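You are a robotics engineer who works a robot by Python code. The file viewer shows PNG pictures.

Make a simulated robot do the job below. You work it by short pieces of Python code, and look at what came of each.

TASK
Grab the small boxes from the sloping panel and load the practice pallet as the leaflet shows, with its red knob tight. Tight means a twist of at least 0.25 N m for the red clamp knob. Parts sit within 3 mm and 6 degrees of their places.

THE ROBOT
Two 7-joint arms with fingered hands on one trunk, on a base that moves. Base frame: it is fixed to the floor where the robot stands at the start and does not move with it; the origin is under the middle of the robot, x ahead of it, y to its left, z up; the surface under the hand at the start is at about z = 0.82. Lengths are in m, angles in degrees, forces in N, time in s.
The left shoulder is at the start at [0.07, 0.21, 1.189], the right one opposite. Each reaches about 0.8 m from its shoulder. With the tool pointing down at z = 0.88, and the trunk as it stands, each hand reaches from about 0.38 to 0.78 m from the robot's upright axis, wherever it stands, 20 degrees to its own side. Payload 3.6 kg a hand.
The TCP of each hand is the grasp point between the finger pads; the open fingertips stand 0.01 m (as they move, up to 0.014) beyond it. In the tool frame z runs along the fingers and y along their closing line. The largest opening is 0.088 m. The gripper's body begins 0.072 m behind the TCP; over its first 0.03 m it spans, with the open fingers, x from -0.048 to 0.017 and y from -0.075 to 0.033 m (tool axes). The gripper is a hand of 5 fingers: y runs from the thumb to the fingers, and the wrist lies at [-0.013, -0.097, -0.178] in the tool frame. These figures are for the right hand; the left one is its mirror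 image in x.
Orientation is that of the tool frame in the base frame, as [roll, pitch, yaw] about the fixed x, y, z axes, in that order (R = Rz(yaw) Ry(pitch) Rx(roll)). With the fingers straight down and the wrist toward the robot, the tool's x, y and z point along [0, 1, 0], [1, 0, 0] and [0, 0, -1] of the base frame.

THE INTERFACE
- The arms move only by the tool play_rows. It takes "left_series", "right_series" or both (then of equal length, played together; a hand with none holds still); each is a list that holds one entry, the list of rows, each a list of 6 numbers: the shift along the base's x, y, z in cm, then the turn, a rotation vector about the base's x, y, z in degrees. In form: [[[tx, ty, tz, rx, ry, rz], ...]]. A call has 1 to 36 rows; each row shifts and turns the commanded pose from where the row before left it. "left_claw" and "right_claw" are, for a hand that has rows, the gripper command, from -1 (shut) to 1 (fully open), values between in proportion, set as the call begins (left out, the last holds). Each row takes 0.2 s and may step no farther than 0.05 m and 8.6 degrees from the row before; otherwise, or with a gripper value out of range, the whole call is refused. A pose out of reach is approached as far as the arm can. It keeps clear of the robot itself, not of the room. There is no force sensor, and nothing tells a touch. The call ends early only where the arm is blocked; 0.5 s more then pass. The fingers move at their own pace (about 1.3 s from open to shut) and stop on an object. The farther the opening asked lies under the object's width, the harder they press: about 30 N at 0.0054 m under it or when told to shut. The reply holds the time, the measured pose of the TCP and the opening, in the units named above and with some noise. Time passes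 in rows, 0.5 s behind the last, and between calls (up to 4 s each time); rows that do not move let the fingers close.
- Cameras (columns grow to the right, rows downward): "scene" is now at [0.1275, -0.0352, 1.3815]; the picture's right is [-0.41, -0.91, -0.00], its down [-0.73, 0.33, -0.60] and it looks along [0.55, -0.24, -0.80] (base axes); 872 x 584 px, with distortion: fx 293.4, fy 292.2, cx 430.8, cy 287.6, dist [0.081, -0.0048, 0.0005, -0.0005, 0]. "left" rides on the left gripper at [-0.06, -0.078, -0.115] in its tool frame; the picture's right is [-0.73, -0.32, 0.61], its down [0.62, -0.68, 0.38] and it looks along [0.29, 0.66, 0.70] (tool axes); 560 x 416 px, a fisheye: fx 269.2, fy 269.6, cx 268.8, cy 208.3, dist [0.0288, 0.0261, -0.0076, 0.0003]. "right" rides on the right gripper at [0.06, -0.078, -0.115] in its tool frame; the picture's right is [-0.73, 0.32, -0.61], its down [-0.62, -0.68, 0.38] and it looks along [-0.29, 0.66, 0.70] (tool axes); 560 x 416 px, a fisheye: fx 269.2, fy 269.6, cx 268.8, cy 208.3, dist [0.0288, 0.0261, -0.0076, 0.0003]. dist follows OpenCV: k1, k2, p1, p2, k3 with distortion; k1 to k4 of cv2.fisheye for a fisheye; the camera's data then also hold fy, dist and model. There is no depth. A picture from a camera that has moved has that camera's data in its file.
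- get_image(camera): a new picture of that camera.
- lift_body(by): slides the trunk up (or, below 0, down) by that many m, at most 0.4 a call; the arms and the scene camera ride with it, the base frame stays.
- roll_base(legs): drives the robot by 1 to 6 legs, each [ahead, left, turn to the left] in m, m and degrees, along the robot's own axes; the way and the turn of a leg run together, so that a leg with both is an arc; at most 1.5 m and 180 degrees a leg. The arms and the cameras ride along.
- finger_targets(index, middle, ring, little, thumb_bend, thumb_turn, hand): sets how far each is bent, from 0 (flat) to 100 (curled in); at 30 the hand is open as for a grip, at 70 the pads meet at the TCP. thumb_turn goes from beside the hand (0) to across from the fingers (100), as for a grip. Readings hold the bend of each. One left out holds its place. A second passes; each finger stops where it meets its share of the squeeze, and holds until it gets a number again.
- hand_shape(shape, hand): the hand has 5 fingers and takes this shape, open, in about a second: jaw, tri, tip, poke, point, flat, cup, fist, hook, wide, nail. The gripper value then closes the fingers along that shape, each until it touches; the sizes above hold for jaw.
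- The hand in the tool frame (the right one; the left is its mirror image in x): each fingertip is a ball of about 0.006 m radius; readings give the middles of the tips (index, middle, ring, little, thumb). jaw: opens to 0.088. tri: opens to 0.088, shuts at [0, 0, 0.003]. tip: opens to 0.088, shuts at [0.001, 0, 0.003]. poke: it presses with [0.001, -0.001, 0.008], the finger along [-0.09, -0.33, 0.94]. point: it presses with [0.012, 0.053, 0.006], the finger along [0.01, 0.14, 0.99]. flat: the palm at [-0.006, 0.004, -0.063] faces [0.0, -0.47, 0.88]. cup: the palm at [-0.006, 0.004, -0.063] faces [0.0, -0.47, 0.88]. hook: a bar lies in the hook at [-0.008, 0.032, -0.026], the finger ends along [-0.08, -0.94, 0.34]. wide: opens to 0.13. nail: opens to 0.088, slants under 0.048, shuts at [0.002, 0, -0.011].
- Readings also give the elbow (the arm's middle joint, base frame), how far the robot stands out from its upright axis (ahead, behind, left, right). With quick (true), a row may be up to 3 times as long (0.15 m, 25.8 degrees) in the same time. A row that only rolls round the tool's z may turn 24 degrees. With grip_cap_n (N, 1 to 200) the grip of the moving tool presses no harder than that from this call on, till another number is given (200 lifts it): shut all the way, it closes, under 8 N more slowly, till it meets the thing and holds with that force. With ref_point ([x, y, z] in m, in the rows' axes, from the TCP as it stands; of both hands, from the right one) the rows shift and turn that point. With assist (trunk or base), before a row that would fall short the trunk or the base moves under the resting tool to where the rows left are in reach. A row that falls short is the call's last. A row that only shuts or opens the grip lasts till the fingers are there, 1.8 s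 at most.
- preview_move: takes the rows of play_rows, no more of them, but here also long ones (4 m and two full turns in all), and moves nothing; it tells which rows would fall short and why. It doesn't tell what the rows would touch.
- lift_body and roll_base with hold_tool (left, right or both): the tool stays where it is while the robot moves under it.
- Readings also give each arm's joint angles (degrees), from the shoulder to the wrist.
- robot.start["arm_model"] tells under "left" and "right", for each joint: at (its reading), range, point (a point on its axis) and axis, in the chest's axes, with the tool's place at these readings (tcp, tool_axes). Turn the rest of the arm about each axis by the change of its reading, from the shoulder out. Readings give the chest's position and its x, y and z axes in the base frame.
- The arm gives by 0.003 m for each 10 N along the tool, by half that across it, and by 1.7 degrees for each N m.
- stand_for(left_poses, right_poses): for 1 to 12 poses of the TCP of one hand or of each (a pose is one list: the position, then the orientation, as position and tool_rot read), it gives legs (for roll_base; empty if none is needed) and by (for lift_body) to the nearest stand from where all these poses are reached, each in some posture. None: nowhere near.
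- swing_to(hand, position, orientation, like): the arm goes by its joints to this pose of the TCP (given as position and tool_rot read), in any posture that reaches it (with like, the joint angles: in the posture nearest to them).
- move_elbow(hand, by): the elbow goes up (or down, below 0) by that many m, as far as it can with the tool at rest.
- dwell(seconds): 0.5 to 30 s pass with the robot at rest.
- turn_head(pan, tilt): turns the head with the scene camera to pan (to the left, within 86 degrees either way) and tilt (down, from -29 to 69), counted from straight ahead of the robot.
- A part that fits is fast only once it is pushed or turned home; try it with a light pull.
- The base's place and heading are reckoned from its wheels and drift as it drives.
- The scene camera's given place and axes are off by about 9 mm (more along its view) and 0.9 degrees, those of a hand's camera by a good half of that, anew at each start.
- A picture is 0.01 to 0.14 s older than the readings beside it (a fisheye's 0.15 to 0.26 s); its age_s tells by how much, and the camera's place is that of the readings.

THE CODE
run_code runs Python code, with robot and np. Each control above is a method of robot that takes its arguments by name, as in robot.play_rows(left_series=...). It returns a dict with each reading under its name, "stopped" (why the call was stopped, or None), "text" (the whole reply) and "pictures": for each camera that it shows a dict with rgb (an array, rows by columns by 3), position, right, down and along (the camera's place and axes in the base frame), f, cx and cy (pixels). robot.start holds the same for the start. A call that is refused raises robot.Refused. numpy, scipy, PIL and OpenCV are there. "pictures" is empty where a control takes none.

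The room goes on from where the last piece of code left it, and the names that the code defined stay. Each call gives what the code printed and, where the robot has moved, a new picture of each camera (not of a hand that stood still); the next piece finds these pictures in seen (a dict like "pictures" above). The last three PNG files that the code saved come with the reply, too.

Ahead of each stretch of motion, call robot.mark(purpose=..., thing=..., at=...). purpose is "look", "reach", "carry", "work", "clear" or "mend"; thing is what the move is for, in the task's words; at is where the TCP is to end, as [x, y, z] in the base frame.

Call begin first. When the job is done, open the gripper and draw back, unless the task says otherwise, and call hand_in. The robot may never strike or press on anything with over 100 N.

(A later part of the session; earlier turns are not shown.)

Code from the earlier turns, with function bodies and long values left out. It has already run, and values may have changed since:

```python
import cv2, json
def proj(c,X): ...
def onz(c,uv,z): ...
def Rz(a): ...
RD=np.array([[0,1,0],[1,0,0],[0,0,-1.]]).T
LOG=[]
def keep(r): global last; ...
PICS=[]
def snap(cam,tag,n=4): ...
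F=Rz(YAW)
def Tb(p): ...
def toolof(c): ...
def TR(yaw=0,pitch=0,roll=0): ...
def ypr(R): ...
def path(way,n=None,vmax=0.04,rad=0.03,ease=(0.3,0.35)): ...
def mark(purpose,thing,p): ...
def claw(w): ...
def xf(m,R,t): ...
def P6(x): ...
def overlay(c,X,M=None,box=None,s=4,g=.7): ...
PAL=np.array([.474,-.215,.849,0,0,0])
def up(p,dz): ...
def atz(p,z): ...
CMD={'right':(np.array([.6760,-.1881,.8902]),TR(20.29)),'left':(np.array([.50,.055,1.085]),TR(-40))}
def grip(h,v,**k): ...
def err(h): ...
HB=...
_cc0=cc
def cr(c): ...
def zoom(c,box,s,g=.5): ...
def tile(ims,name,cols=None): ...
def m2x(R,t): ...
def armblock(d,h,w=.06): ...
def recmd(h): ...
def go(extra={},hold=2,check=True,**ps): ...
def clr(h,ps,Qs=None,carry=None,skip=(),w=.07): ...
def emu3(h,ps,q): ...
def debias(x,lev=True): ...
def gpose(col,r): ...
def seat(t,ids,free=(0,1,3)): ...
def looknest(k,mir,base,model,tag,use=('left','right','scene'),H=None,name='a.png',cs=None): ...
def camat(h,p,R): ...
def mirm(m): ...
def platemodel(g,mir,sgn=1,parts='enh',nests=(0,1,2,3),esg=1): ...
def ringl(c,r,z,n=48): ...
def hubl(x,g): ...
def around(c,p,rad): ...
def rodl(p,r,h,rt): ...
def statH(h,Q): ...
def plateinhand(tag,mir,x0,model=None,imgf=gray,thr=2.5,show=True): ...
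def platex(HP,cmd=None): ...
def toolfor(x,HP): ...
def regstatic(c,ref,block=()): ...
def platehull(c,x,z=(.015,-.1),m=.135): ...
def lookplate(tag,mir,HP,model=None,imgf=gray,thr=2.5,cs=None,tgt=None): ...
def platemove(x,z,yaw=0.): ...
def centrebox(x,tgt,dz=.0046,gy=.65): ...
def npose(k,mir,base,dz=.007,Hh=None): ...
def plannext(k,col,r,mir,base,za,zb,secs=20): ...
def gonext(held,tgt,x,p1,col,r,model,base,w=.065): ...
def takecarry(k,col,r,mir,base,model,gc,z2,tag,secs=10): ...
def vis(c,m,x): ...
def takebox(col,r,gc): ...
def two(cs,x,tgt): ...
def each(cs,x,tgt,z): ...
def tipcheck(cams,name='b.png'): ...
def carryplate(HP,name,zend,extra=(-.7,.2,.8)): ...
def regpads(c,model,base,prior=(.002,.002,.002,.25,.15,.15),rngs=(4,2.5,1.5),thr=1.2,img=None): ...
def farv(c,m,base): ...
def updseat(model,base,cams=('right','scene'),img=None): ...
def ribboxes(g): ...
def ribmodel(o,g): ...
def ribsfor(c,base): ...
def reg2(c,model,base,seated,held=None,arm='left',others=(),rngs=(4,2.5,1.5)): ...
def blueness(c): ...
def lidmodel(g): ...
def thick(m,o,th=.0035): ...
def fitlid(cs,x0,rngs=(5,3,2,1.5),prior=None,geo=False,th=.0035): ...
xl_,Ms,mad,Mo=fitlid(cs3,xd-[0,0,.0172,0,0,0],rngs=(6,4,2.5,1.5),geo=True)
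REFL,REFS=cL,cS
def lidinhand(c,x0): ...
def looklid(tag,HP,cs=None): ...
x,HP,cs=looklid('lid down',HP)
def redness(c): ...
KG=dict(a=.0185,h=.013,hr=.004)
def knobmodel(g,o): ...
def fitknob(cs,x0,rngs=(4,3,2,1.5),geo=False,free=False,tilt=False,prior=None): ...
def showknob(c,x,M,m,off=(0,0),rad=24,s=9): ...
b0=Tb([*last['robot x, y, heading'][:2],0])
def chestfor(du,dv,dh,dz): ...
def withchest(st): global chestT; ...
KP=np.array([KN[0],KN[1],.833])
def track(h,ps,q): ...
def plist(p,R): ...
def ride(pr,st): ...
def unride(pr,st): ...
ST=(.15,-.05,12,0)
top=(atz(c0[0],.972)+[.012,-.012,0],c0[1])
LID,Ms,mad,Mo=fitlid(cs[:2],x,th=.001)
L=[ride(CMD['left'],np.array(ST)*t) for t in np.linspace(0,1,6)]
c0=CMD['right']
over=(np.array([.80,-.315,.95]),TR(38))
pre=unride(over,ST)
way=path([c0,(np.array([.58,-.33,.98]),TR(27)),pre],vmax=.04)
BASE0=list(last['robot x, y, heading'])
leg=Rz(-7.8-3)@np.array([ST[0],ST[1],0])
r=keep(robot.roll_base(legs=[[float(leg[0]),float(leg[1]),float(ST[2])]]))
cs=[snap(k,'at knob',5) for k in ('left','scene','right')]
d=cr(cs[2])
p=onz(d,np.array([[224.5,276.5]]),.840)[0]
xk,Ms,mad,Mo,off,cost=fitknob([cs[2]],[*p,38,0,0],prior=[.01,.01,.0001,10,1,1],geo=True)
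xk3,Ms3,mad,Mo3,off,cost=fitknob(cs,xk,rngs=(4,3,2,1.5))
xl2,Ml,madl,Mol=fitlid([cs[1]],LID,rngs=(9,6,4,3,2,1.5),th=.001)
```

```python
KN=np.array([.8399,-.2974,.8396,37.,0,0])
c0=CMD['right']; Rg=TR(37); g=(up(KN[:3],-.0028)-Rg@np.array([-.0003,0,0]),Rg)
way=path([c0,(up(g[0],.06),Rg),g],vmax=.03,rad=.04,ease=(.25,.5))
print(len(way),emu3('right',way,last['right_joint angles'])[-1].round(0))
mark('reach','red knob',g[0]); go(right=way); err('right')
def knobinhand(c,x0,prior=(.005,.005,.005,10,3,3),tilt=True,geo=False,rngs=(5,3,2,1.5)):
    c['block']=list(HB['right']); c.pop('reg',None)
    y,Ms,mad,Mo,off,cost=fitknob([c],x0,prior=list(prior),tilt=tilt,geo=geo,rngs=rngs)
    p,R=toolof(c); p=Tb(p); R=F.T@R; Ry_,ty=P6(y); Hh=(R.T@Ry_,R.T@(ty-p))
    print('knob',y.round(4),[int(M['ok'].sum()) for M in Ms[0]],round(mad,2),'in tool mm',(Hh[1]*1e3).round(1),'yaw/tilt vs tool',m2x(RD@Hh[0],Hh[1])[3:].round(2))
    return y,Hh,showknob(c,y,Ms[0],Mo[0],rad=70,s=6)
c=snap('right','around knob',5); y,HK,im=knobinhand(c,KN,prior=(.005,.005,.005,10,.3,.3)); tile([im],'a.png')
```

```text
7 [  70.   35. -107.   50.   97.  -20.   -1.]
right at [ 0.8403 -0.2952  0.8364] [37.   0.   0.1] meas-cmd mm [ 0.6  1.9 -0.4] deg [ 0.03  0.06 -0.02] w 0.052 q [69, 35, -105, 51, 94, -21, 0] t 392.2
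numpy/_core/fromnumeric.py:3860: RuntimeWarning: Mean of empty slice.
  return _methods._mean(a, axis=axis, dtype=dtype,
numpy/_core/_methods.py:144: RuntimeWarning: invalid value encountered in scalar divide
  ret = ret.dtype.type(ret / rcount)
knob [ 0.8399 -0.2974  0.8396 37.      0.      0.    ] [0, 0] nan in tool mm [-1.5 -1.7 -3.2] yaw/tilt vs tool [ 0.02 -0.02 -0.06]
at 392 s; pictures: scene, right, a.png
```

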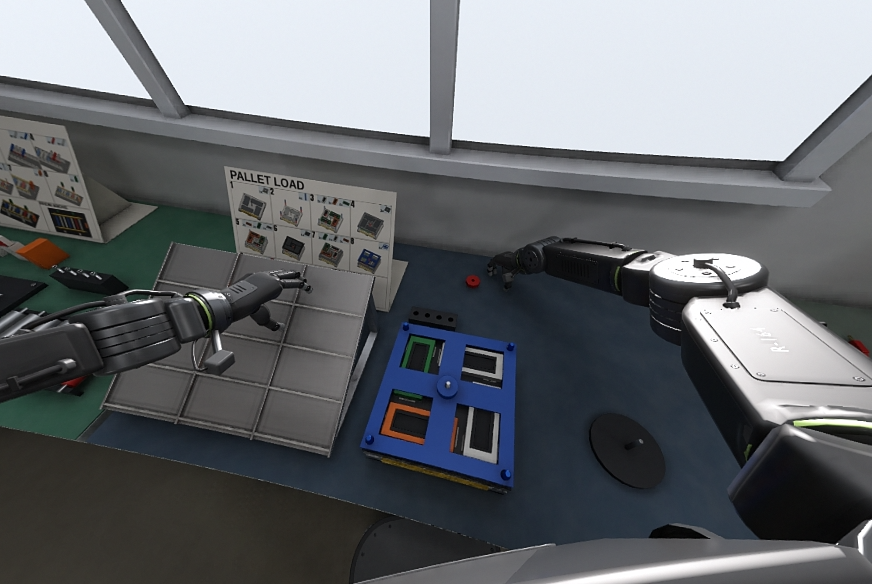

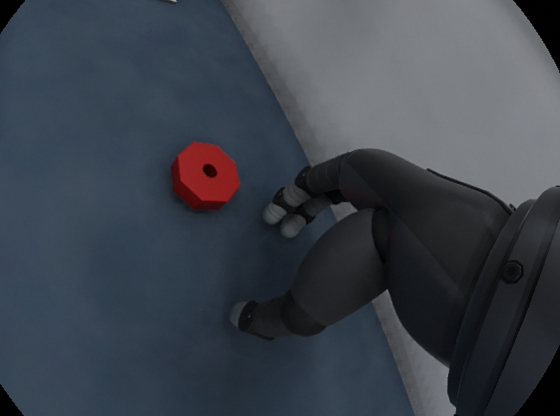

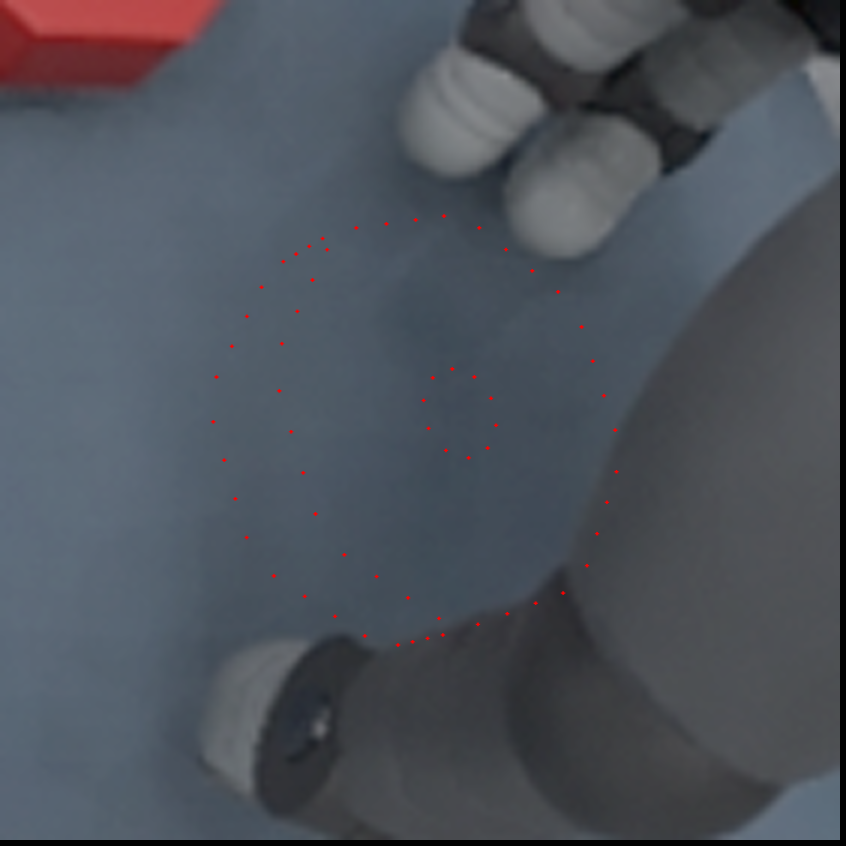

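```python
print(last['text'][:1500])
cs=[snap(k,'knob moved',5) for k in ('left','scene','right')]
for c in cs: c['block']=list(HB.get(c['cam'],[]))
d=cr(cs[2]); p=onz(d,np.array([[209.5,170.5]]),.8396)[0]; print(p,p-KN[:3])
best=None
for y0 in (0,15,30):
    o=fitknob([cs[2]],[*p,y0,0,0],prior=[.01,.01,.003,30,3,3],tilt=True,rngs=(6,4,3,2,1.5)); print(o[0],o[2],o[5])
    if best is None or o[5]<best[5]: best=o
xk,Ms,mad,Mo,off,cost=best
xk3,Ms3,mad,Mo3,off,cost=fitknob(cs,xk,rngs=(4,3,2,1.5)); print('3 cams',xk3,mad)
tile([showknob(cs[2],xk,Ms[0],Mo[0],rad=50,s=7)]+[showknob(c,xk3,M,m,rad=20,s=12) for c,M,m in zip(cs[:2],Ms3,Mo3)],'a.png')
print(np.array([w[0] for w in way]).round(4)); print(emu3('right',way,LOG[-2]['right_joint angles']).round(0))
```

```text
time: 392.2
left_position: [0.5192, -0.0779, 1.0293]
left_tool_rot: [158.1, -0.1, 55.4]
left_width: 0.0652
left_shape: jaw
left_bend: [41.0, 41.0, 41.0, 41.0, 40.0, 99.0]
left_fingertips: [[-0.0048, 0.0381, 0.0045], [0.0102, 0.0376, 0.0036], [0.0224, 0.0378, -0.0004], [0.0357, 0.0393, -0.0127], [0.0003, -0.0385, 0.0022]]
left_joint angles: [94.0, 72.6, -117.5, 125.8, 25.1, -19.6, 58.9]
left_elbow: [0.2071, 0.2191, 1.2627]
right_position: [0.7134, -0.532, 0.8365]
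right_tool_rot: [180.0, 0.0, 109.5]
right_width: 0.052
right_shape: tri
right_bend: [46.0, 46.0, 95.0, 96.0, 47.0, 99.0]
right_fingertips: [[0.0068, 0.032, 0.0031], [-0.007, 0.0313, 0.0036], [-0.0215, -0.0059, -0.0469], [-0.0299, -0.0078, -0.0519], [0.0001, -0.0324, 0.0024]]
right_joint angles: [69.2, 35.4, -105.1, 50.8, 93.8, -21.1, -0.2]
right_elbow: [0.3783, -0.6351, 1.1658]
right joints allow a turn about the tool's z of: [0.0, 0.0]
trunk travel left (down, up): [-0.805, 0.135]
robot x, y, heading: [0.046, -0.2885, 3.0]
stands out: [0.715, 0.267, 0.567, 0.432]
chest position: [0.0471, -0.2859, 1.2695]
chest axes: [[0.9988, 0.0496, -0.0029], [-0.0496, 0.9988, -0.0003], [0.0028, 0.0004, 1.0]]
head pan, tilt: [-8.1, 50.1]
[ 0.8241 -0.2385  0.8396] [-0.0158  0.0589  0.    ]
[  0.8256  -0.2374   0.8376 -12.1728  -0.0074   0.0857] 0.10044592732139383 0.701432060330835
[ 0.8254 -0.2376  0.8379 32.5105 -0.1194  0.0743] 0.10715903740857408 0.7717220374677402
[ 0.8257 -0.2374  0.8376 32.8223 -0.0793  0.0495] 0.10509518324385902 0.6937252146294026
3 cams [ 0.8223 -0.2397  0.8421 17.9585  0.0004 -0.0003] 0.6274350491620202
[[ 0.8023 -0.3003  0.9512]
 [ 0.8101 -0.2996  0.9398]
 [ 0.8252 -0.2984  0.9163]
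 [ 0.8354 -0.2975  0.8906]
 [ 0.8395 -0.2972  0.8643]
 [ 0.8397 -0.2972  0.8442]
 [ 0.8397 -0.2972  0.8368]]
[[  88.   50. -114.   82.   75.  -30.   26.]
 [  86.   48. -114.   78.   77.  -28.   24.]
 [  83.   44. -113.   70.   82.  -26.   18.]
 [  79.   41. -112.   63.   88.  -23.   12.]
 [  74.   38. -110.   56.   92.  -22.    6.]
 [  71.   36. -108.   52.   95.  -21.    1.]
 [  70.   35. -107.   50.   97.  -20.   -1.]]
at 392 s; pictures: a.png
```

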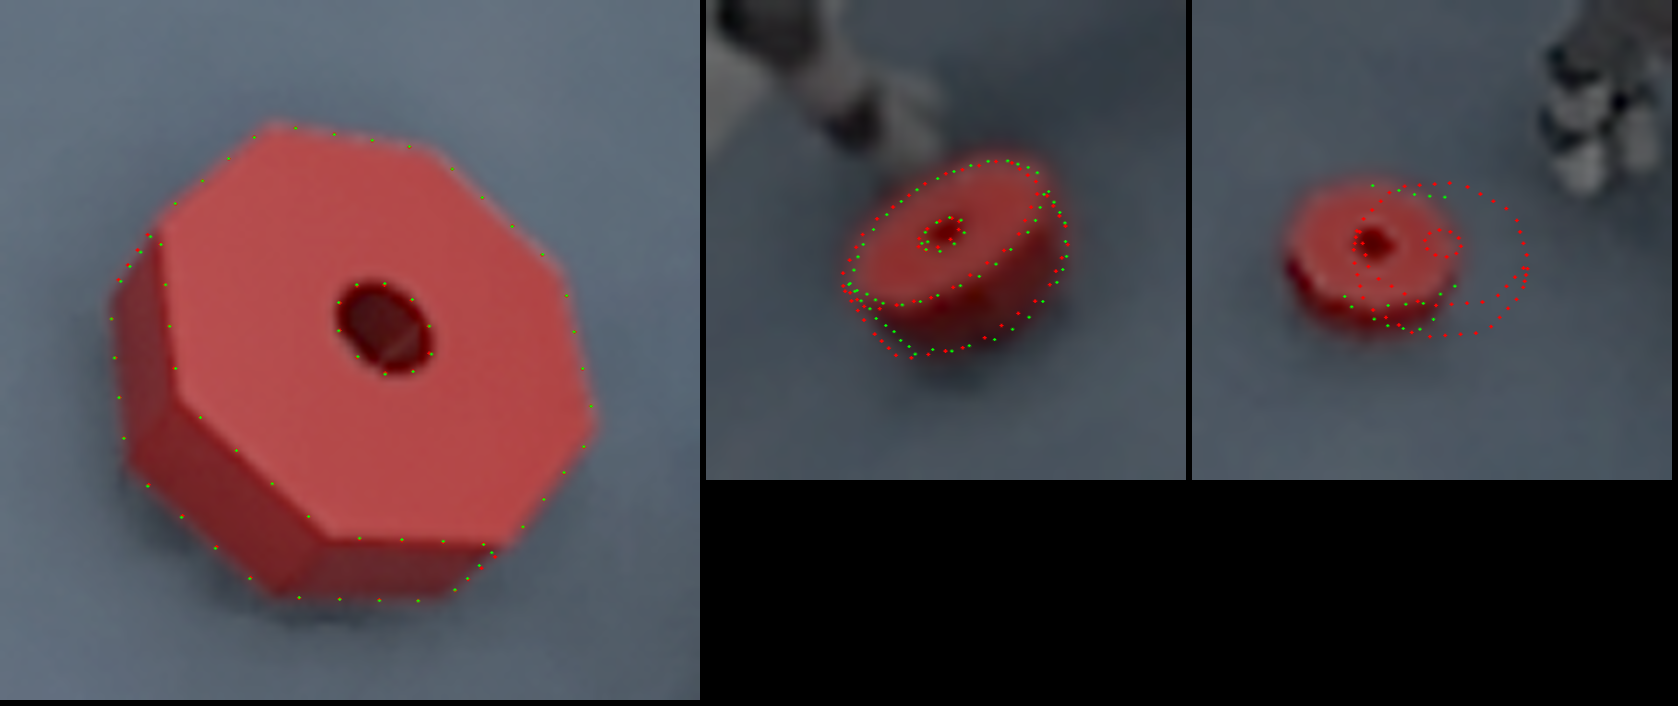

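```python
for c in cs:
    d=cr(c); a=redness(c); m=(a>25)&(c['rgb'][...,0]>2*c['rgb'][...,1]); n,lab,st,ce=cv2.connectedComponentsWithStats(m.astype(np.uint8))
    u=proj(d,xk[None,:3])[0]; i=1+np.argmin(np.linalg.norm(ce[1:]-u,axis=1)); print(c['cam'],u.round(1),ce[i].round(1),st[i,4],onz(d,ce[i][None],.834)[0].round(4),d['position'].round(4))
c_old=PICS[cs[1]['id']-4]; print(c_old['tag'],c_old['cam'],cr(c_old)['position'],cr(c_old)['along'],cr(cs[1])['along'])
xl3,Ml,madl,Mol=fitlid([cs[1]],xl2,rngs=(6,4,3,2,1.5),th=.001); print((xl3-xl2)*[1e3,1e3,1e3,1,1,1])
c2=snap('scene','again',5); c3=snap('right','again',5); c4=snap('left','again',5)
tile([zoom(k,around(k,xk[:3],r_),s_) for k,r_,s_ in ((cs[1],30,8),(c2,30,8),(c3,60,4),(c4,30,8))],'a.png'); print(last['time'],robot.get_image(camera='scene')['time'])
```

```text
left [398.3 124.4] [400.6 122.8] 185 [ 0.8279 -0.2462  0.834 ] [0.3936 0.0605 1.1105]
scene [477.5 279.8] [472.5 280.9] 141 [ 0.822 -0.224  0.834] [ 0.2656 -0.2236  1.4597]
right [209.5 170.4] [204.1 176.1] 3515 [ 0.8234 -0.2388  0.834 ] [ 0.7426 -0.294   0.9508]
at knob scene [ 0.2643 -0.224   1.4599] [ 0.6244  0.1344 -0.7694] [ 0.6237  0.1341 -0.7701]
[ 0.2816 -0.0516 -0.3222 -0.0084 -0.0131 -0.0088]
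Traceback (most recent call last):
  File "code218", line 7, in <module>
    tile([zoom(k,around(k,xk[:3],r_),s_) for k,r_,s_ in ((cs[1],30,8),(c2,30,8),(c3,60,4),(c4,30,8))],'a.png'); print(last['time'],robot.get_image(camera='scene')['time'])
                                                                                                                                   ~~~~~~~~~~~~~~~~~~~~~~~~~~~~~~~^^^^^^^^
KeyError: 'time'
at 392 s; pictures: a.png
```

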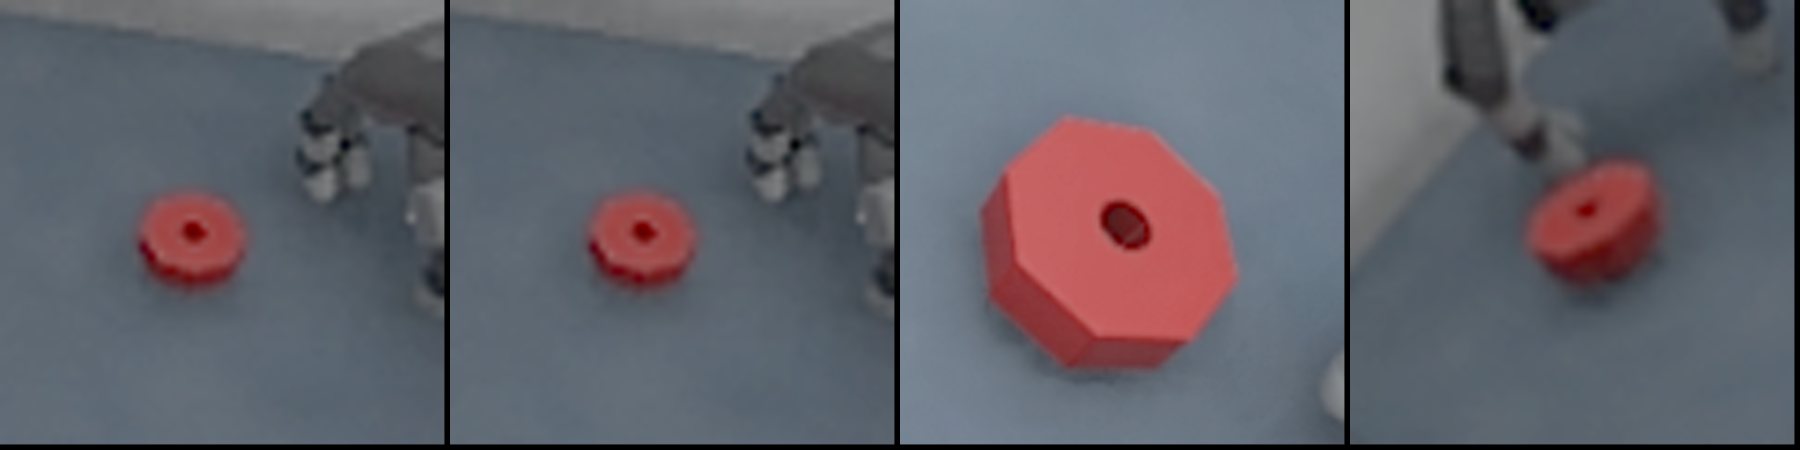

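```python
c0=CMD['right']; g=(np.array([.822,-.228,.885]),TR(33))
way=path([c0,(atz(c0[0],.885),c0[1]),g],vmax=.025,rad=.02)
mark('mend','red knob',g[0]); go(dict(right_claw=claw(.060)),right=way,hold=3); err('right')
cs=[snap(k,'knob rest',5) for k in ('left','scene','right')]
def knobblob(c,near):
    d=cr(c); a=redness(c); m=(a>20)&(c['rgb'][...,0]>2*c['rgb'][...,1]); n,lab,st,ce=cv2.connectedComponentsWithStats(m.astype(np.uint8))
    u=proj(d,np.array(near)[None,:3])[0]; ok=np.where(st[1:,4]>25)[0]+1; i=ok[np.argmin(np.linalg.norm(ce[ok]-u,axis=1))]; return ce[i],st[i,4]
for c in cs:
    c['block']=list(HB.get(c['cam'],[]))
    try:
        u,n=knobblob(c,xk); print(c['cam'],u.round(1),n,onz(cr(c),u[None],.834)[0].round(4))
    except Exception as e: print(c['cam'],e)
```

```text
right at [ 0.824  -0.2287  0.8853] [33.   0.  -0.2] meas-cmd mm [ 2.  -0.7  0.3] deg [-0.17 -0.07  0.02] w 0.0588 q [81, 32, -115, 64, 70, -26, 39] t 394.9
left [397.6 129.9] 192 [ 0.8199 -0.2242  0.834 ]
scene [472.5 280.5] 139 [ 0.8215 -0.2237  0.834 ]
right [219.7 276.3] 2443 [ 0.822  -0.2261  0.834 ]
at 395 s; pictures: scene, right
```

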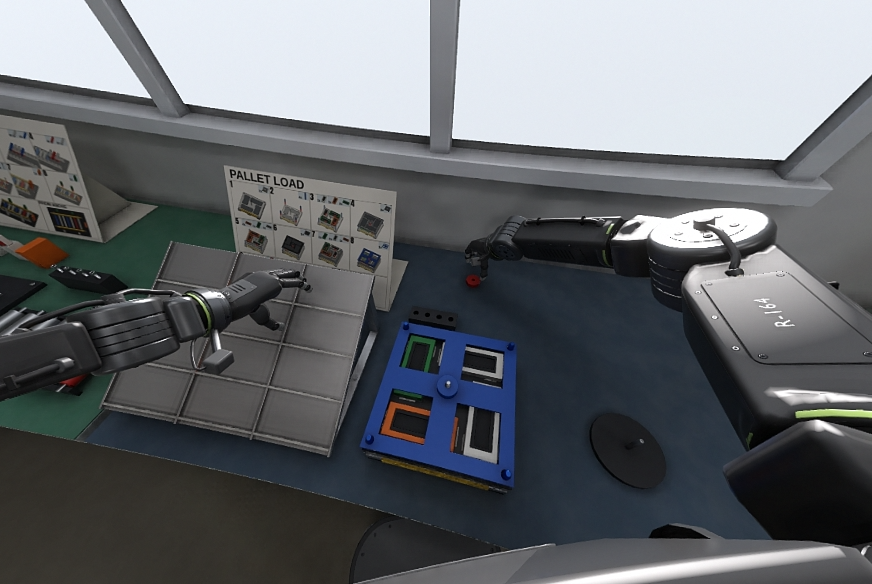

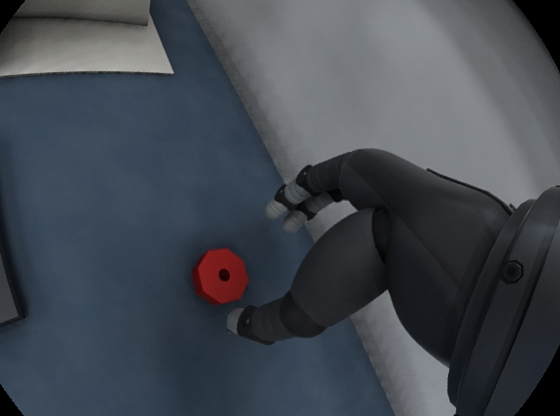

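```python
p=onz(cr(cs[2]),np.array([[223.5,274.5]]),.8396)[0]; best=None
for y0 in (15,30,45):
    o=fitknob([cs[2]],[*p,y0,0,0],prior=[.01,.01,.0003,30,3,3],tilt=True,rngs=(6,4,3,2,1.5)); print(o[0],o[2],o[5])
    if best is None or o[5]<best[5]: best=o
xk,Ms,mad,Mo,off,cost=fitknob([cs[2]],best[0],prior=[.01,.01,.0001,30,.3,.3],tilt=True,geo=True,rngs=(2,1.5)); print(xk,mad)
xk3,Ms3,mad,Mo3,off,cost=fitknob(cs,xk,rngs=(4,3,2,1.5)); print('3 cams',xk3,mad)
p,R=toolof(cs[2]); print('tool at picture',Tb(p),CMD['right'][0])
tile([showknob(cs[2],xk,Ms[0],Mo[0],rad=45,s=7)]+[showknob(c,xk3,M,m,rad=20,s=12) for c,M,m in zip(cs[:2],Ms3,Mo3)],'a.png')
```

```text
[ 0.8228 -0.2261  0.8388 31.0746  0.1274 -0.541 ] 0.19570819991937083 1.10296522879378
[ 0.8228 -0.2261  0.8387 31.0746  0.1095 -0.5873] 0.19612688253234525 1.0729249811320343
[ 0.8228 -0.2261  0.8387 31.0475  0.0743 -0.6616] 0.19335855087769263 1.0514744227416961
geo [18.49 11.78  4.26]
[ 0.8228 -0.2262  0.8387 30.7888 -0.0658 -0.809 ] 0.10459143812459773
3 cams [ 0.8236 -0.2262  0.8371 30.4111 -0.0005 -0.0012] 0.391682653337429
tool at picture [ 0.824  -0.2287  0.8853] [ 0.822 -0.228  0.885]
at 395 s; pictures: a.png
```

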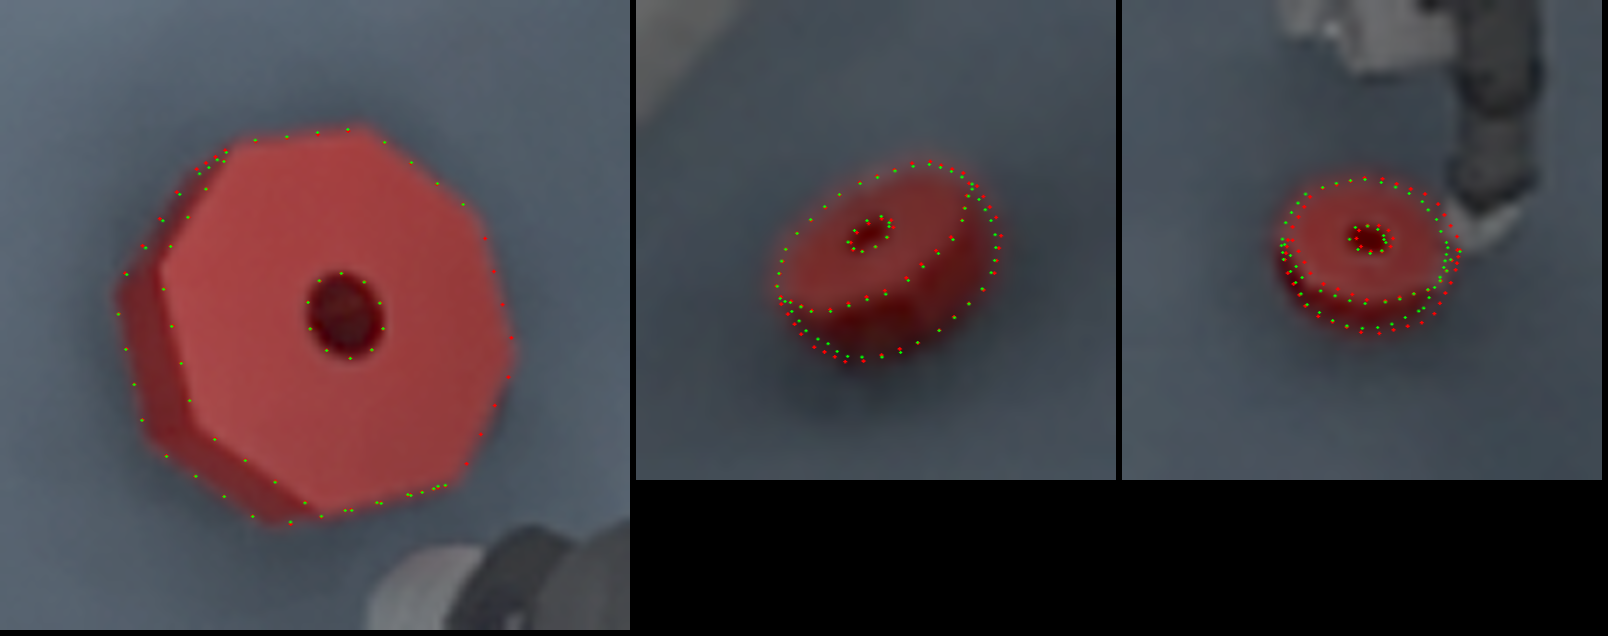

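```python
KN=np.array([.8226,-.2261,.8390,30.8,0,0])
c0=CMD['right']; Rg=TR(30.8); g=(up(KN[:3],-.003)-Rg@np.array([-.0003,0,0])-[.0008,0,0],Rg)
way=path([c0,(up(g[0],.03),Rg),g],n=8,rad=.01,ease=(.25,.5))
mark('reach','red knob',g[0]); go(right=way,hold=3); err('right')
c=snap('right','around knob',5); y,HK,im=knobinhand(c,KN,prior=(.005,.005,.005,10,.3,.3)); tile([im],'a.png')
```

```text
right at [ 0.8233 -0.2261  0.8344] [30.9  0.2  0.1] meas-cmd mm [ 1.7 -0.3 -1.6] deg [-0.01  0.24  0.13] w 0.0588 q [74, 27, -115, 54, 70, -22, 40] t 397.2
knob [ 0.8234 -0.2247  0.8379 31.915  -0.0321 -0.0144] [14, 6] 0.12 in tool mm [ 1.1  0.8 -3.5] yaw/tilt vs tool [ 0.99 -0.24 -0.14]
at 397 s; pictures: scene, right, a.png
```

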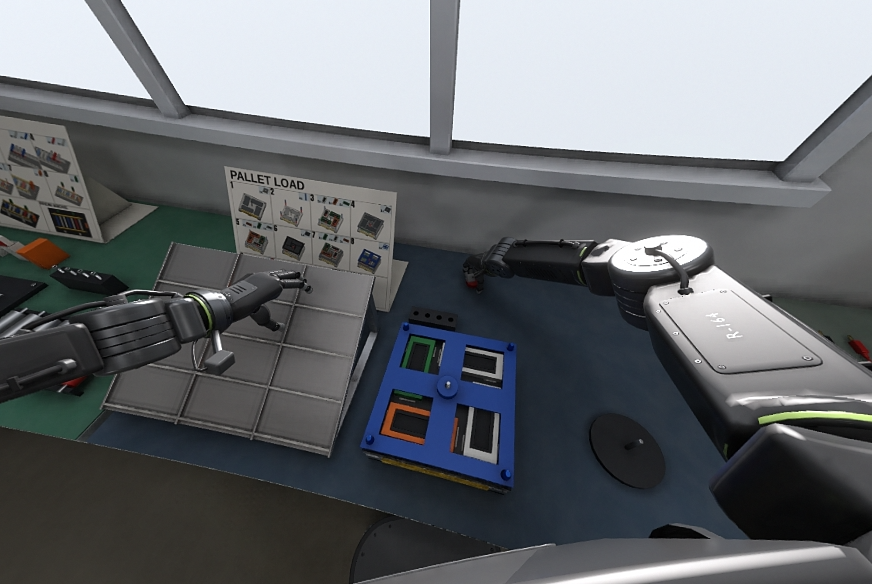

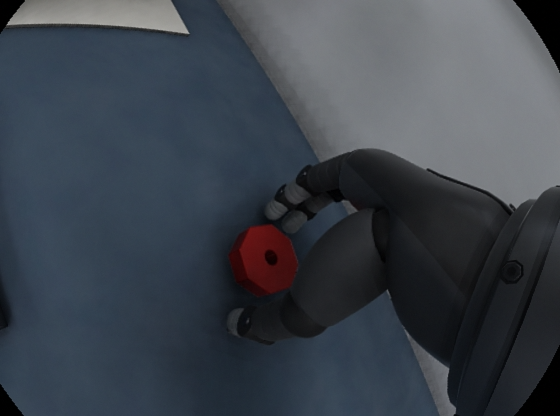

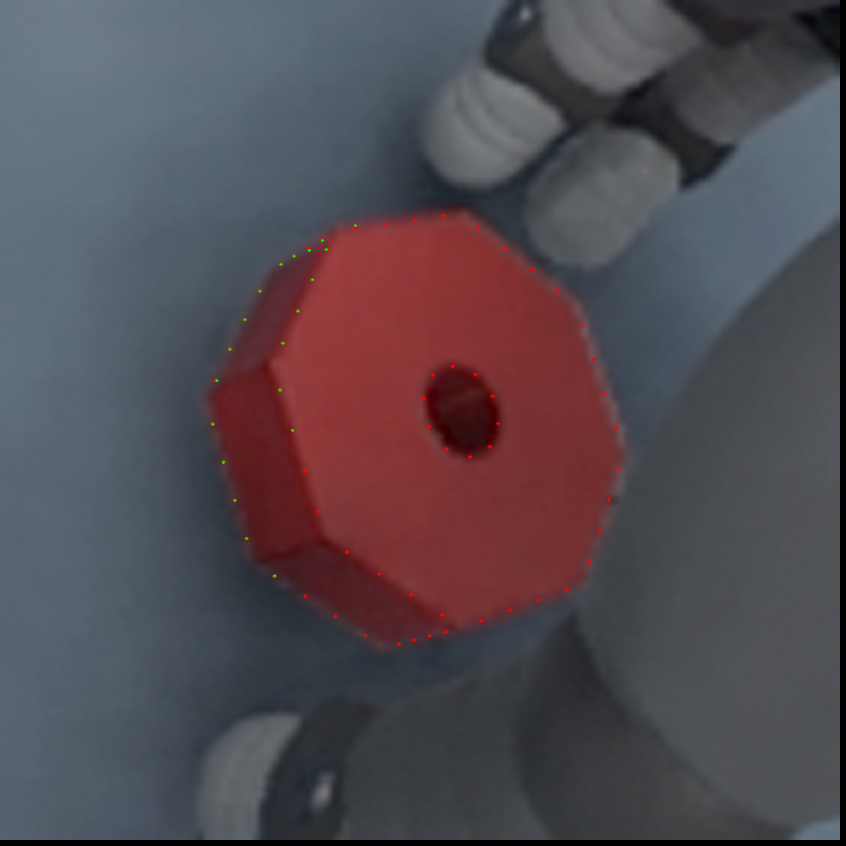

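```python
grip('right',-1,grip_cap_n=14); err('right'); print(last['right_fingertips'])
THUMB=np.array([(292,292),(298,268),(312,246),(332,226),(356,212),(330,195),(345,150),(560,150),(560,416),(330,416),(330,330),(275,325)],np.int32)
def knobinhand(c,x0,prior=(.005,.005,.005,10,3,3),tilt=True,geo=False,rngs=(5,3,2,1.5)):
    c['block']=[THUMB]; c.pop('reg',None)
    y,Ms,mad,Mo,off,cost=fitknob([c],x0,prior=list(prior),tilt=tilt,geo=geo,rngs=rngs)
    p,R=toolof(c); p=Tb(p); R=F.T@R; Ry_,ty=P6(y); Hh=(R.T@Ry_,R.T@(ty-p))
    print('knob',y.round(4),[int(M['ok'].sum()) for M in Ms[0]],round(mad,2),'in tool mm',(Hh[1]*1e3).round(1),'yaw/tilt vs tool',m2x(RD@Hh[0],Hh[1])[3:].round(2))
    return y,Hh,showknob(c,y,Ms[0],Mo[0],rad=70,s=6)
y,HK,im=knobinhand(c,y,prior=(.005,.005,.005,10,.3,.3))
c=snap('right','knob gripped',5); y,HK,im2=knobinhand(c,y); tile([im,im2],'a.png')
```

```text
right at [ 0.8233 -0.2262  0.8344] [30.9  0.2  0.1] meas-cmd mm [ 1.7 -0.4 -1.6] deg [-0.01  0.23  0.12] w 0.0304 q [74, 27, -115, 54, 70, -22, 40] t 399.2
[[0.008, 0.0211, 0.0023], [-0.0071, 0.0209, 0.0035], [-0.0217, -0.0059, -0.0509], [-0.03, -0.0057, -0.0567], [0.0001, -0.0225, 0.0023]]
knob [ 0.8228 -0.2247  0.8386 31.4201 -0.1833 -0.0161] [40, 22] 0.1 in tool mm [ 1.4  0.3 -4.2] yaw/tilt vs tool [ 0.49 -0.39 -0.14]
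knob [ 0.8214 -0.2251  0.8384 31.8727 -0.2479 -0.6316] [29, 20] 0.15 in tool mm [ 2.  -1.1 -4. ] yaw/tilt vs tool [ 0.95 -0.45 -0.75]
at 399 s; pictures: scene, right, a.png
```

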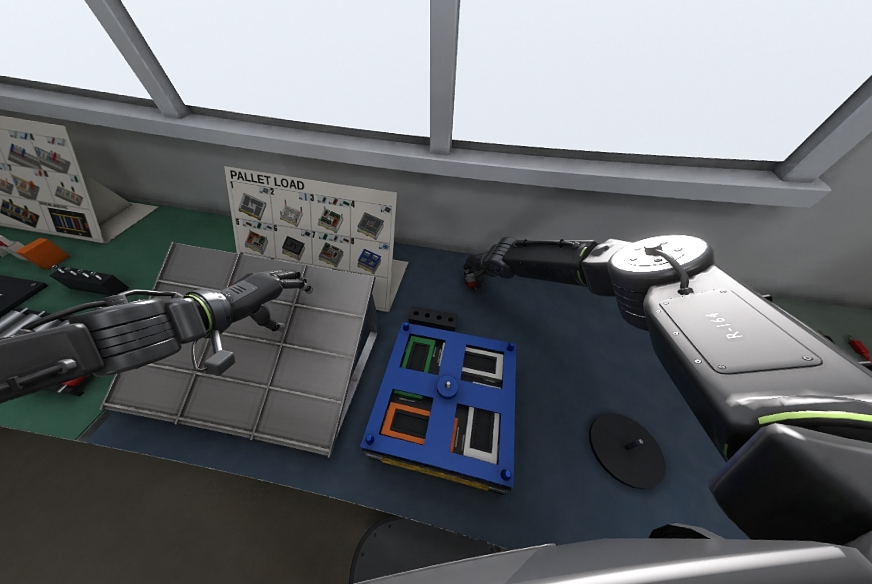

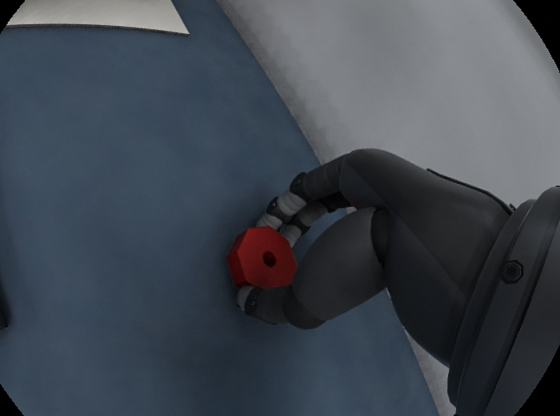

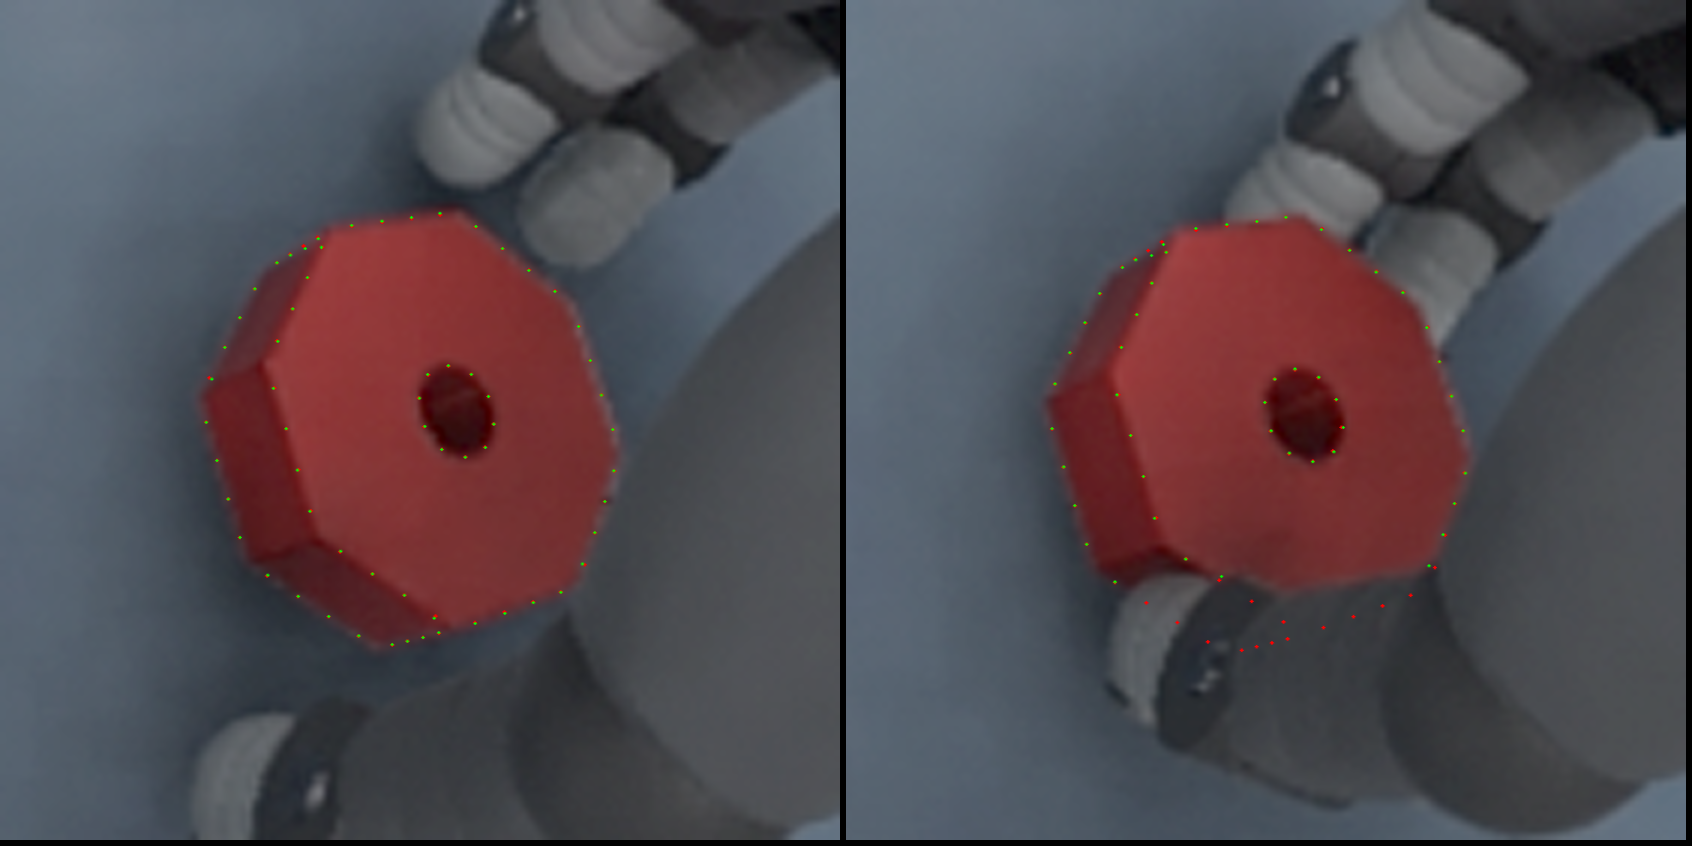

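```python
bn=Tb([*last['robot x, y, heading'][:2],0]); STN=(bn[0]-b0[0],bn[1]-b0[1],last['robot x, y, heading'][2]-BASE0[2],0); print(STN)
def moveride(pr,s0,s1): return ride(unride(pr,s0),s1)
c0=CMD['right']; lift=(np.array([.76,-.215,.985]),TR(50))
w1=path([c0,(up(c0[0],.07),c0[1]),lift],vmax=.035); withchest(None); Q1=emu3('right',w1,last['right_joint angles']); print(Q1[-1].round(0))
SP=np.array([PAL[0],PAL[1],.945])
for st in [(0,0,0,0),(-.04,0,0,0),(-.07,0,0,0),(0,-.06,0,0),(-.04,-.06,0,0),(0,0,-10,0),(0,-.05,8,0),(-.04,-.05,8,0),(0.02,-.1,0,0)]:
    a=moveride(lift,STN,st); withchest(st)
    w2=path([a,(up(SP,.04),TR(125)),(SP,TR(125))],vmax=.04); Q2,e2,m2,j2=track('right',w2,Q1[-1])
    ys=np.arange(125,-66,-10); w3=[(SP,TR(y_)) for y_ in ys]; Q3,e3,m3,j3=track('right',w3,Q2[-1])
    w4=[(SP,TR(y_)) for y_ in np.arange(125,166,10)]; Q4,e4,m4,j4=track('right',w4,Q2[-1])
    withchest(None)
    print(st,a[0].round(2),'m2',int(m2.min()),'q',Q2[-1].round(0),'\n   ',[f'{y_}:{int(m)}j{j}' for y_,m,j in list(zip(ys,m3,j3))[::2]],[int(m) for m in m4],'q2max',Q3[:,1].max().round(0))
```

```text
(np.float64(0.1574681934228957), np.float64(-0.04067171080898263), 12.6, 0)
[  94.   43. -115.   88.   78.  -32.   24.]
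(0, 0, 0, 0) [ 0.6  -0.31  0.98] m2 14 q [ 77.  28. -97.  74. 121. -66. -83.] 
    ['125:15j6', '105:30j6', '85:38j3', '65:31j3', '45:35j4', '25:20j6', '5:4j6', '-15:4j6', '-35:4j6', '-55:4j6'] [15, 7, 3, 1, 0] q2max 39.0
(-0.04, 0, 0, 0) [ 0.56 -0.31  0.98] m2 8 q [ 77.  22. -95.  58. 123. -72. -90.] 
    ['125:8j6', '105:25j6', '85:41j6', '65:30j3', '45:32j3', '25:28j6', '5:12j6', '-15:3j6', '-35:4j6', '-55:4j6'] [8, 2, 0, -5, -12] q2max 35.0
(-0.07, 0, 0, 0) [ 0.53 -0.31  0.98] m2 3 q [ 78.  15. -99.  43. 129. -76. -99.] 
    ['125:4j6', '105:22j6', '85:39j3', '65:22j3', '45:13j3', '25:22j3', '5:24j6', '-15:10j6', '-35:4j6', '-55:4j6'] [4, -2, -19, -12, -9] q2max 30.0
(0, -0.06, 0, 0) [ 0.6  -0.37  0.98] m2 14 q [ 77.  18. -96.  67. 120. -65. -80.] 
    ['125:15j6', '105:32j6', '85:37j3', '65:29j3', '45:36j3', '25:19j6', '5:4j6', '-15:4j6', '-35:4j6', '-55:4j6'] [15, 7, 2, 0, -4] q2max 28.0
(-0.04, -0.06, 0, 0) [ 0.56 -0.37  0.98] m2 8 q [ 76.  12. -94.  49. 122. -72. -89.] 
    ['125:8j6', '105:25j6', '85:42j3', '65:28j3', '45:30j3', '25:28j6', '5:12j6', '-15:4j6', '-35:4j6', '-55:4j6'] [8, 1, -5, -14, -23] q2max 25.0
(0, 0, -10, 0) [ 0.57 -0.42  0.98] m2 8 q [ 77.  11. -95.  59. 121. -72. -89.] 
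    ['125:9j6', '105:25j6', '85:41j6', '65:29j3', '45:33j3', '25:26j6', '5:10j6', '-15:4j6', '-35:4j6', '-55:4j6'] [9, 2, 0, -4, -12] q2max 23.0
(0, -0.05, 8, 0) [ 0.6  -0.27  0.98] m2 19 q [ 78.  33. -98.  79. 120. -61. -77.] 
    ['125:20j6', '105:36j6', '85:35j3', '65:33j3', '45:33j6', '25:15j6', '5:2j6', '-15:4j6', '-35:4j6', '-55:4j6'] [20, 12, 5, 2, 1] q2max 42.0
(-0.04, -0.05, 8, 0) [ 0.56 -0.27  0.98] m2 13 q [ 77.  28. -95.  65. 123. -67. -84.] 
    ['125:14j6', '105:30j6', '85:39j3', '65:29j3', '45:35j3', '25:23j6', '5:7j6', '-15:4j6', '-35:4j6', '-55:4j6'] [14, 6, 1, 0, -5] q2max 39.0
(0.02, -0.1, 0, 0) [ 0.62 -0.41  0.98] m2 17 q [ 77.  14. -97.  67. 119. -62. -76.] 
    ['125:18j6', '105:35j6', '85:34j3', '65:30j3', '45:33j6', '25:16j6', '5:3j6', '-15:4j6', '-35:4j6', '-55:3j2'] [18, 10, 3, 0, -3] q2max 21.0
at 399 s; pictures: none, as the robot has not moved
```

```python
for st in [(0,0,0,.06),(0,0,0,.12),(.04,0,0,.12),(.08,-.02,5,.12),(.157,-.04,12.6,.12),(-.02,0,0,.06),(-.02,0,0,0)]:
    a=moveride(lift,STN,st); withchest(st)
    w2=path([a,(up(SP,.04),TR(125)),(SP,TR(125))],vmax=.04); Q2,e2,m2,j2=track('right',w2,Q1[-1])
    ys=np.arange(125,-66,-10); w3=[(SP,TR(y_)) for y_ in ys]; Q3,e3,m3,j3=track('right',w3,Q2[-1])
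    w4=[(SP,TR(y_)) for y_ in np.arange(125,166,10)]; Q4,e4,m4,j4=track('right',w4,Q2[-1])
    withchest(None)
    print(st,a[0].round(2),'m2',int(m2.min()),'q',Q2[-1].round(0),'\n   ',[f'{y_}:{int(m)}j{j}' for y_,m,j in list(zip(ys,m3,j3))[::2]],[int(m) for m in m4],'q2max',Q3[:,1].max().round(0))
    if st in [(0,0,0,.12),(-.02,0,0,0)]: print(Q3[::2].round(0))
```

```text
(0, 0, 0, 0.06) [ 0.6  -0.31  1.04] m2 17 q [ 71.  25. -97.  66. 120. -63. -89.] 
    ['125:17j6', '105:33j6', '85:37j3', '65:29j3', '45:40j6', '25:23j6', '5:6j6', '-15:2j6', '-35:4j6', '-55:4j6'] [17, 10, 3, 1, 0] q2max 37.0
(0, 0, 0, 0.12) [ 0.6  -0.31  1.1 ] m2 18 q [ 64.  19. -97.  54. 120. -62. -98.] 
    ['125:18j6', '105:35j6', '85:38j3', '65:27j3', '45:44j6', '25:27j6', '5:11j6', '-15:0j6', '-35:4j6', '-55:4j6'] [18, 10, 3, 0, -4] q2max 34.0
[[  64.   19.  -97.   54.  120.  -62.  -98.]
 [  65.   26.  -99.   67.  117.  -46.  -76.]
 [  69.   31. -108.   78.  107.  -27.  -46.]
 [  75.   30. -120.   87.   62.  -17.   19.]
 [  61.   34. -101.   92.   33.  -36.   49.]
 [  54.   32.  -93.   95.   21.  -53.   69.]
 [  50.   27.  -89.   94.   15.  -70.   85.]
 [  55.   22.  -95.   90.   20.  -82.  106.]
 [  79.    7. -127.   83.   51.  -77.  140.]
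 [  82.   -2. -135.   74.   72.  -76.  152.]]
(0.04, 0, 0, 0.12) [ 0.64 -0.31  1.1 ] m2 25 q [  65.   25. -100.   69.  117.  -55.  -90.] 
    ['125:25j6', '105:41j6', '85:31j3', '65:38j3', '45:38j6', '25:21j6', '5:5j6', '-15:-4j6', '-35:4j6', '-55:4j6'] [25, 18, 11, 4, 2] q2max 37.0
(0.08, -0.02, 5, 0.12) [ 0.68 -0.28  1.11] m2 31 q [  66.   33. -105.   84.  113.  -46.  -80.] 
    ['125:35j6', '105:35j3', '85:30j3', '65:37j4', '45:29j6', '25:13j6', '5:-2j6', '-15:-12j6', '-35:4j6', '-55:0j7'] [35, 27, 20, 14, 8] q2max 43.0
(0.157, -0.04, 12.6, 0.12) [ 0.76 -0.21  1.1 ] m2 28 q [  71.   41. -119.  105.   99.  -28.  -57.] 
    ['125:28j3', '105:29j3', '85:26j4', '65:22j4', '45:17j6', '25:1j6', '5:0j6', '-15:4j6', '-35:0j2', '-55:-7j2'] [28, 31, 32, 31, 25] q2max 50.0
(-0.02, 0, 0, 0.06) [ 0.58 -0.31  1.04] m2 13 q [ 71.  21. -96.  58. 121. -67. -93.] 
    ['125:14j6', '105:30j6', '85:40j3', '65:26j3', '45:38j3', '25:27j6', '5:10j6', '-15:2j6', '-35:4j6', '-55:4j6'] [14, 6, 1, -1, -7] q2max 35.0
(-0.02, 0, 0, 0) [ 0.58 -0.31  0.98] m2 11 q [ 77.  25. -96.  67. 122. -69. -87.] 
    ['125:12j6', '105:28j6', '85:41j3', '65:30j3', '45:35j3', '25:24j6', '5:8j6', '-15:4j6', '-35:4j6', '-55:4j6'] [12, 4, 1, 0, -4] q2max 37.0
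[[  77.   25.  -96.   67.  122.  -69.  -87.]
 [  78.   32.  -98.   78.  118.  -53.  -65.]
 [  83.   36. -106.   89.  107.  -37.  -37.]
 [  90.   36. -117.   97.   80.  -27.   10.]
 [  85.   37. -111.  104.   50.  -39.   51.]
 [  81.   35. -106.  107.   39.  -56.   75.]
 [  79.   30. -103.  106.   36.  -73.   93.]
 [  91.   20. -119.  102.   49.  -77.  119.]
 [ 100.    8. -130.   95.   67.  -76.  138.]
 [ 103.   -1. -136.   86.   86.  -76.  148.]]
at 399 s; pictures: none, as the robot has not moved
```

```python
c0=CMD['right']; lift=(np.array([.77,-.215,.985]),TR(50))
w1=path([c0,(up(c0[0],.07),c0[1]),lift],vmax=.035,ease=(.4,.35))
mark('carry','red knob',up(PAL[:3],.09))
go(right=w1,hold=0)
r=keep(robot.roll_base(legs=[[-.143,.078,-12.2]])); print(r['stopped'],Tb([*last['robot x, y, heading'][:2],0]),last['robot x, y, heading'])
recmd('right'); recmd('left')
cs=[snap(k,'knob carried',5) for k in ('left','scene','right')]
p,R=CMD['right']; y,HK,im=knobinhand(cs[2],m2x(R@HK[0],p+R@HK[1])); 
tile([im,zoom(cs[0],around(cs[0],y[:3],25),12,.6)],'a.png')
```

```text
None [-0.0257 -0.2208  0.    ] [-0.0906, -0.203, -9.4]
cmd right [ 0.6089 -0.3148  0.9839] meas-cmd [1.8 1.9 0.2]
cmd left [0.427  0.0272 1.0293] meas-cmd [ 0.5  0.4 -0. ]
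knob [ 0.608  -0.3124  0.9883 39.2658  0.0366  0.9847] [29, 17] 0.12 in tool mm [ 2.1 -1.9 -4.2] yaw/tilt vs tool [ 1.56 -0.12  0.9 ]
at 403 s; pictures: scene, right, left, a.png
```

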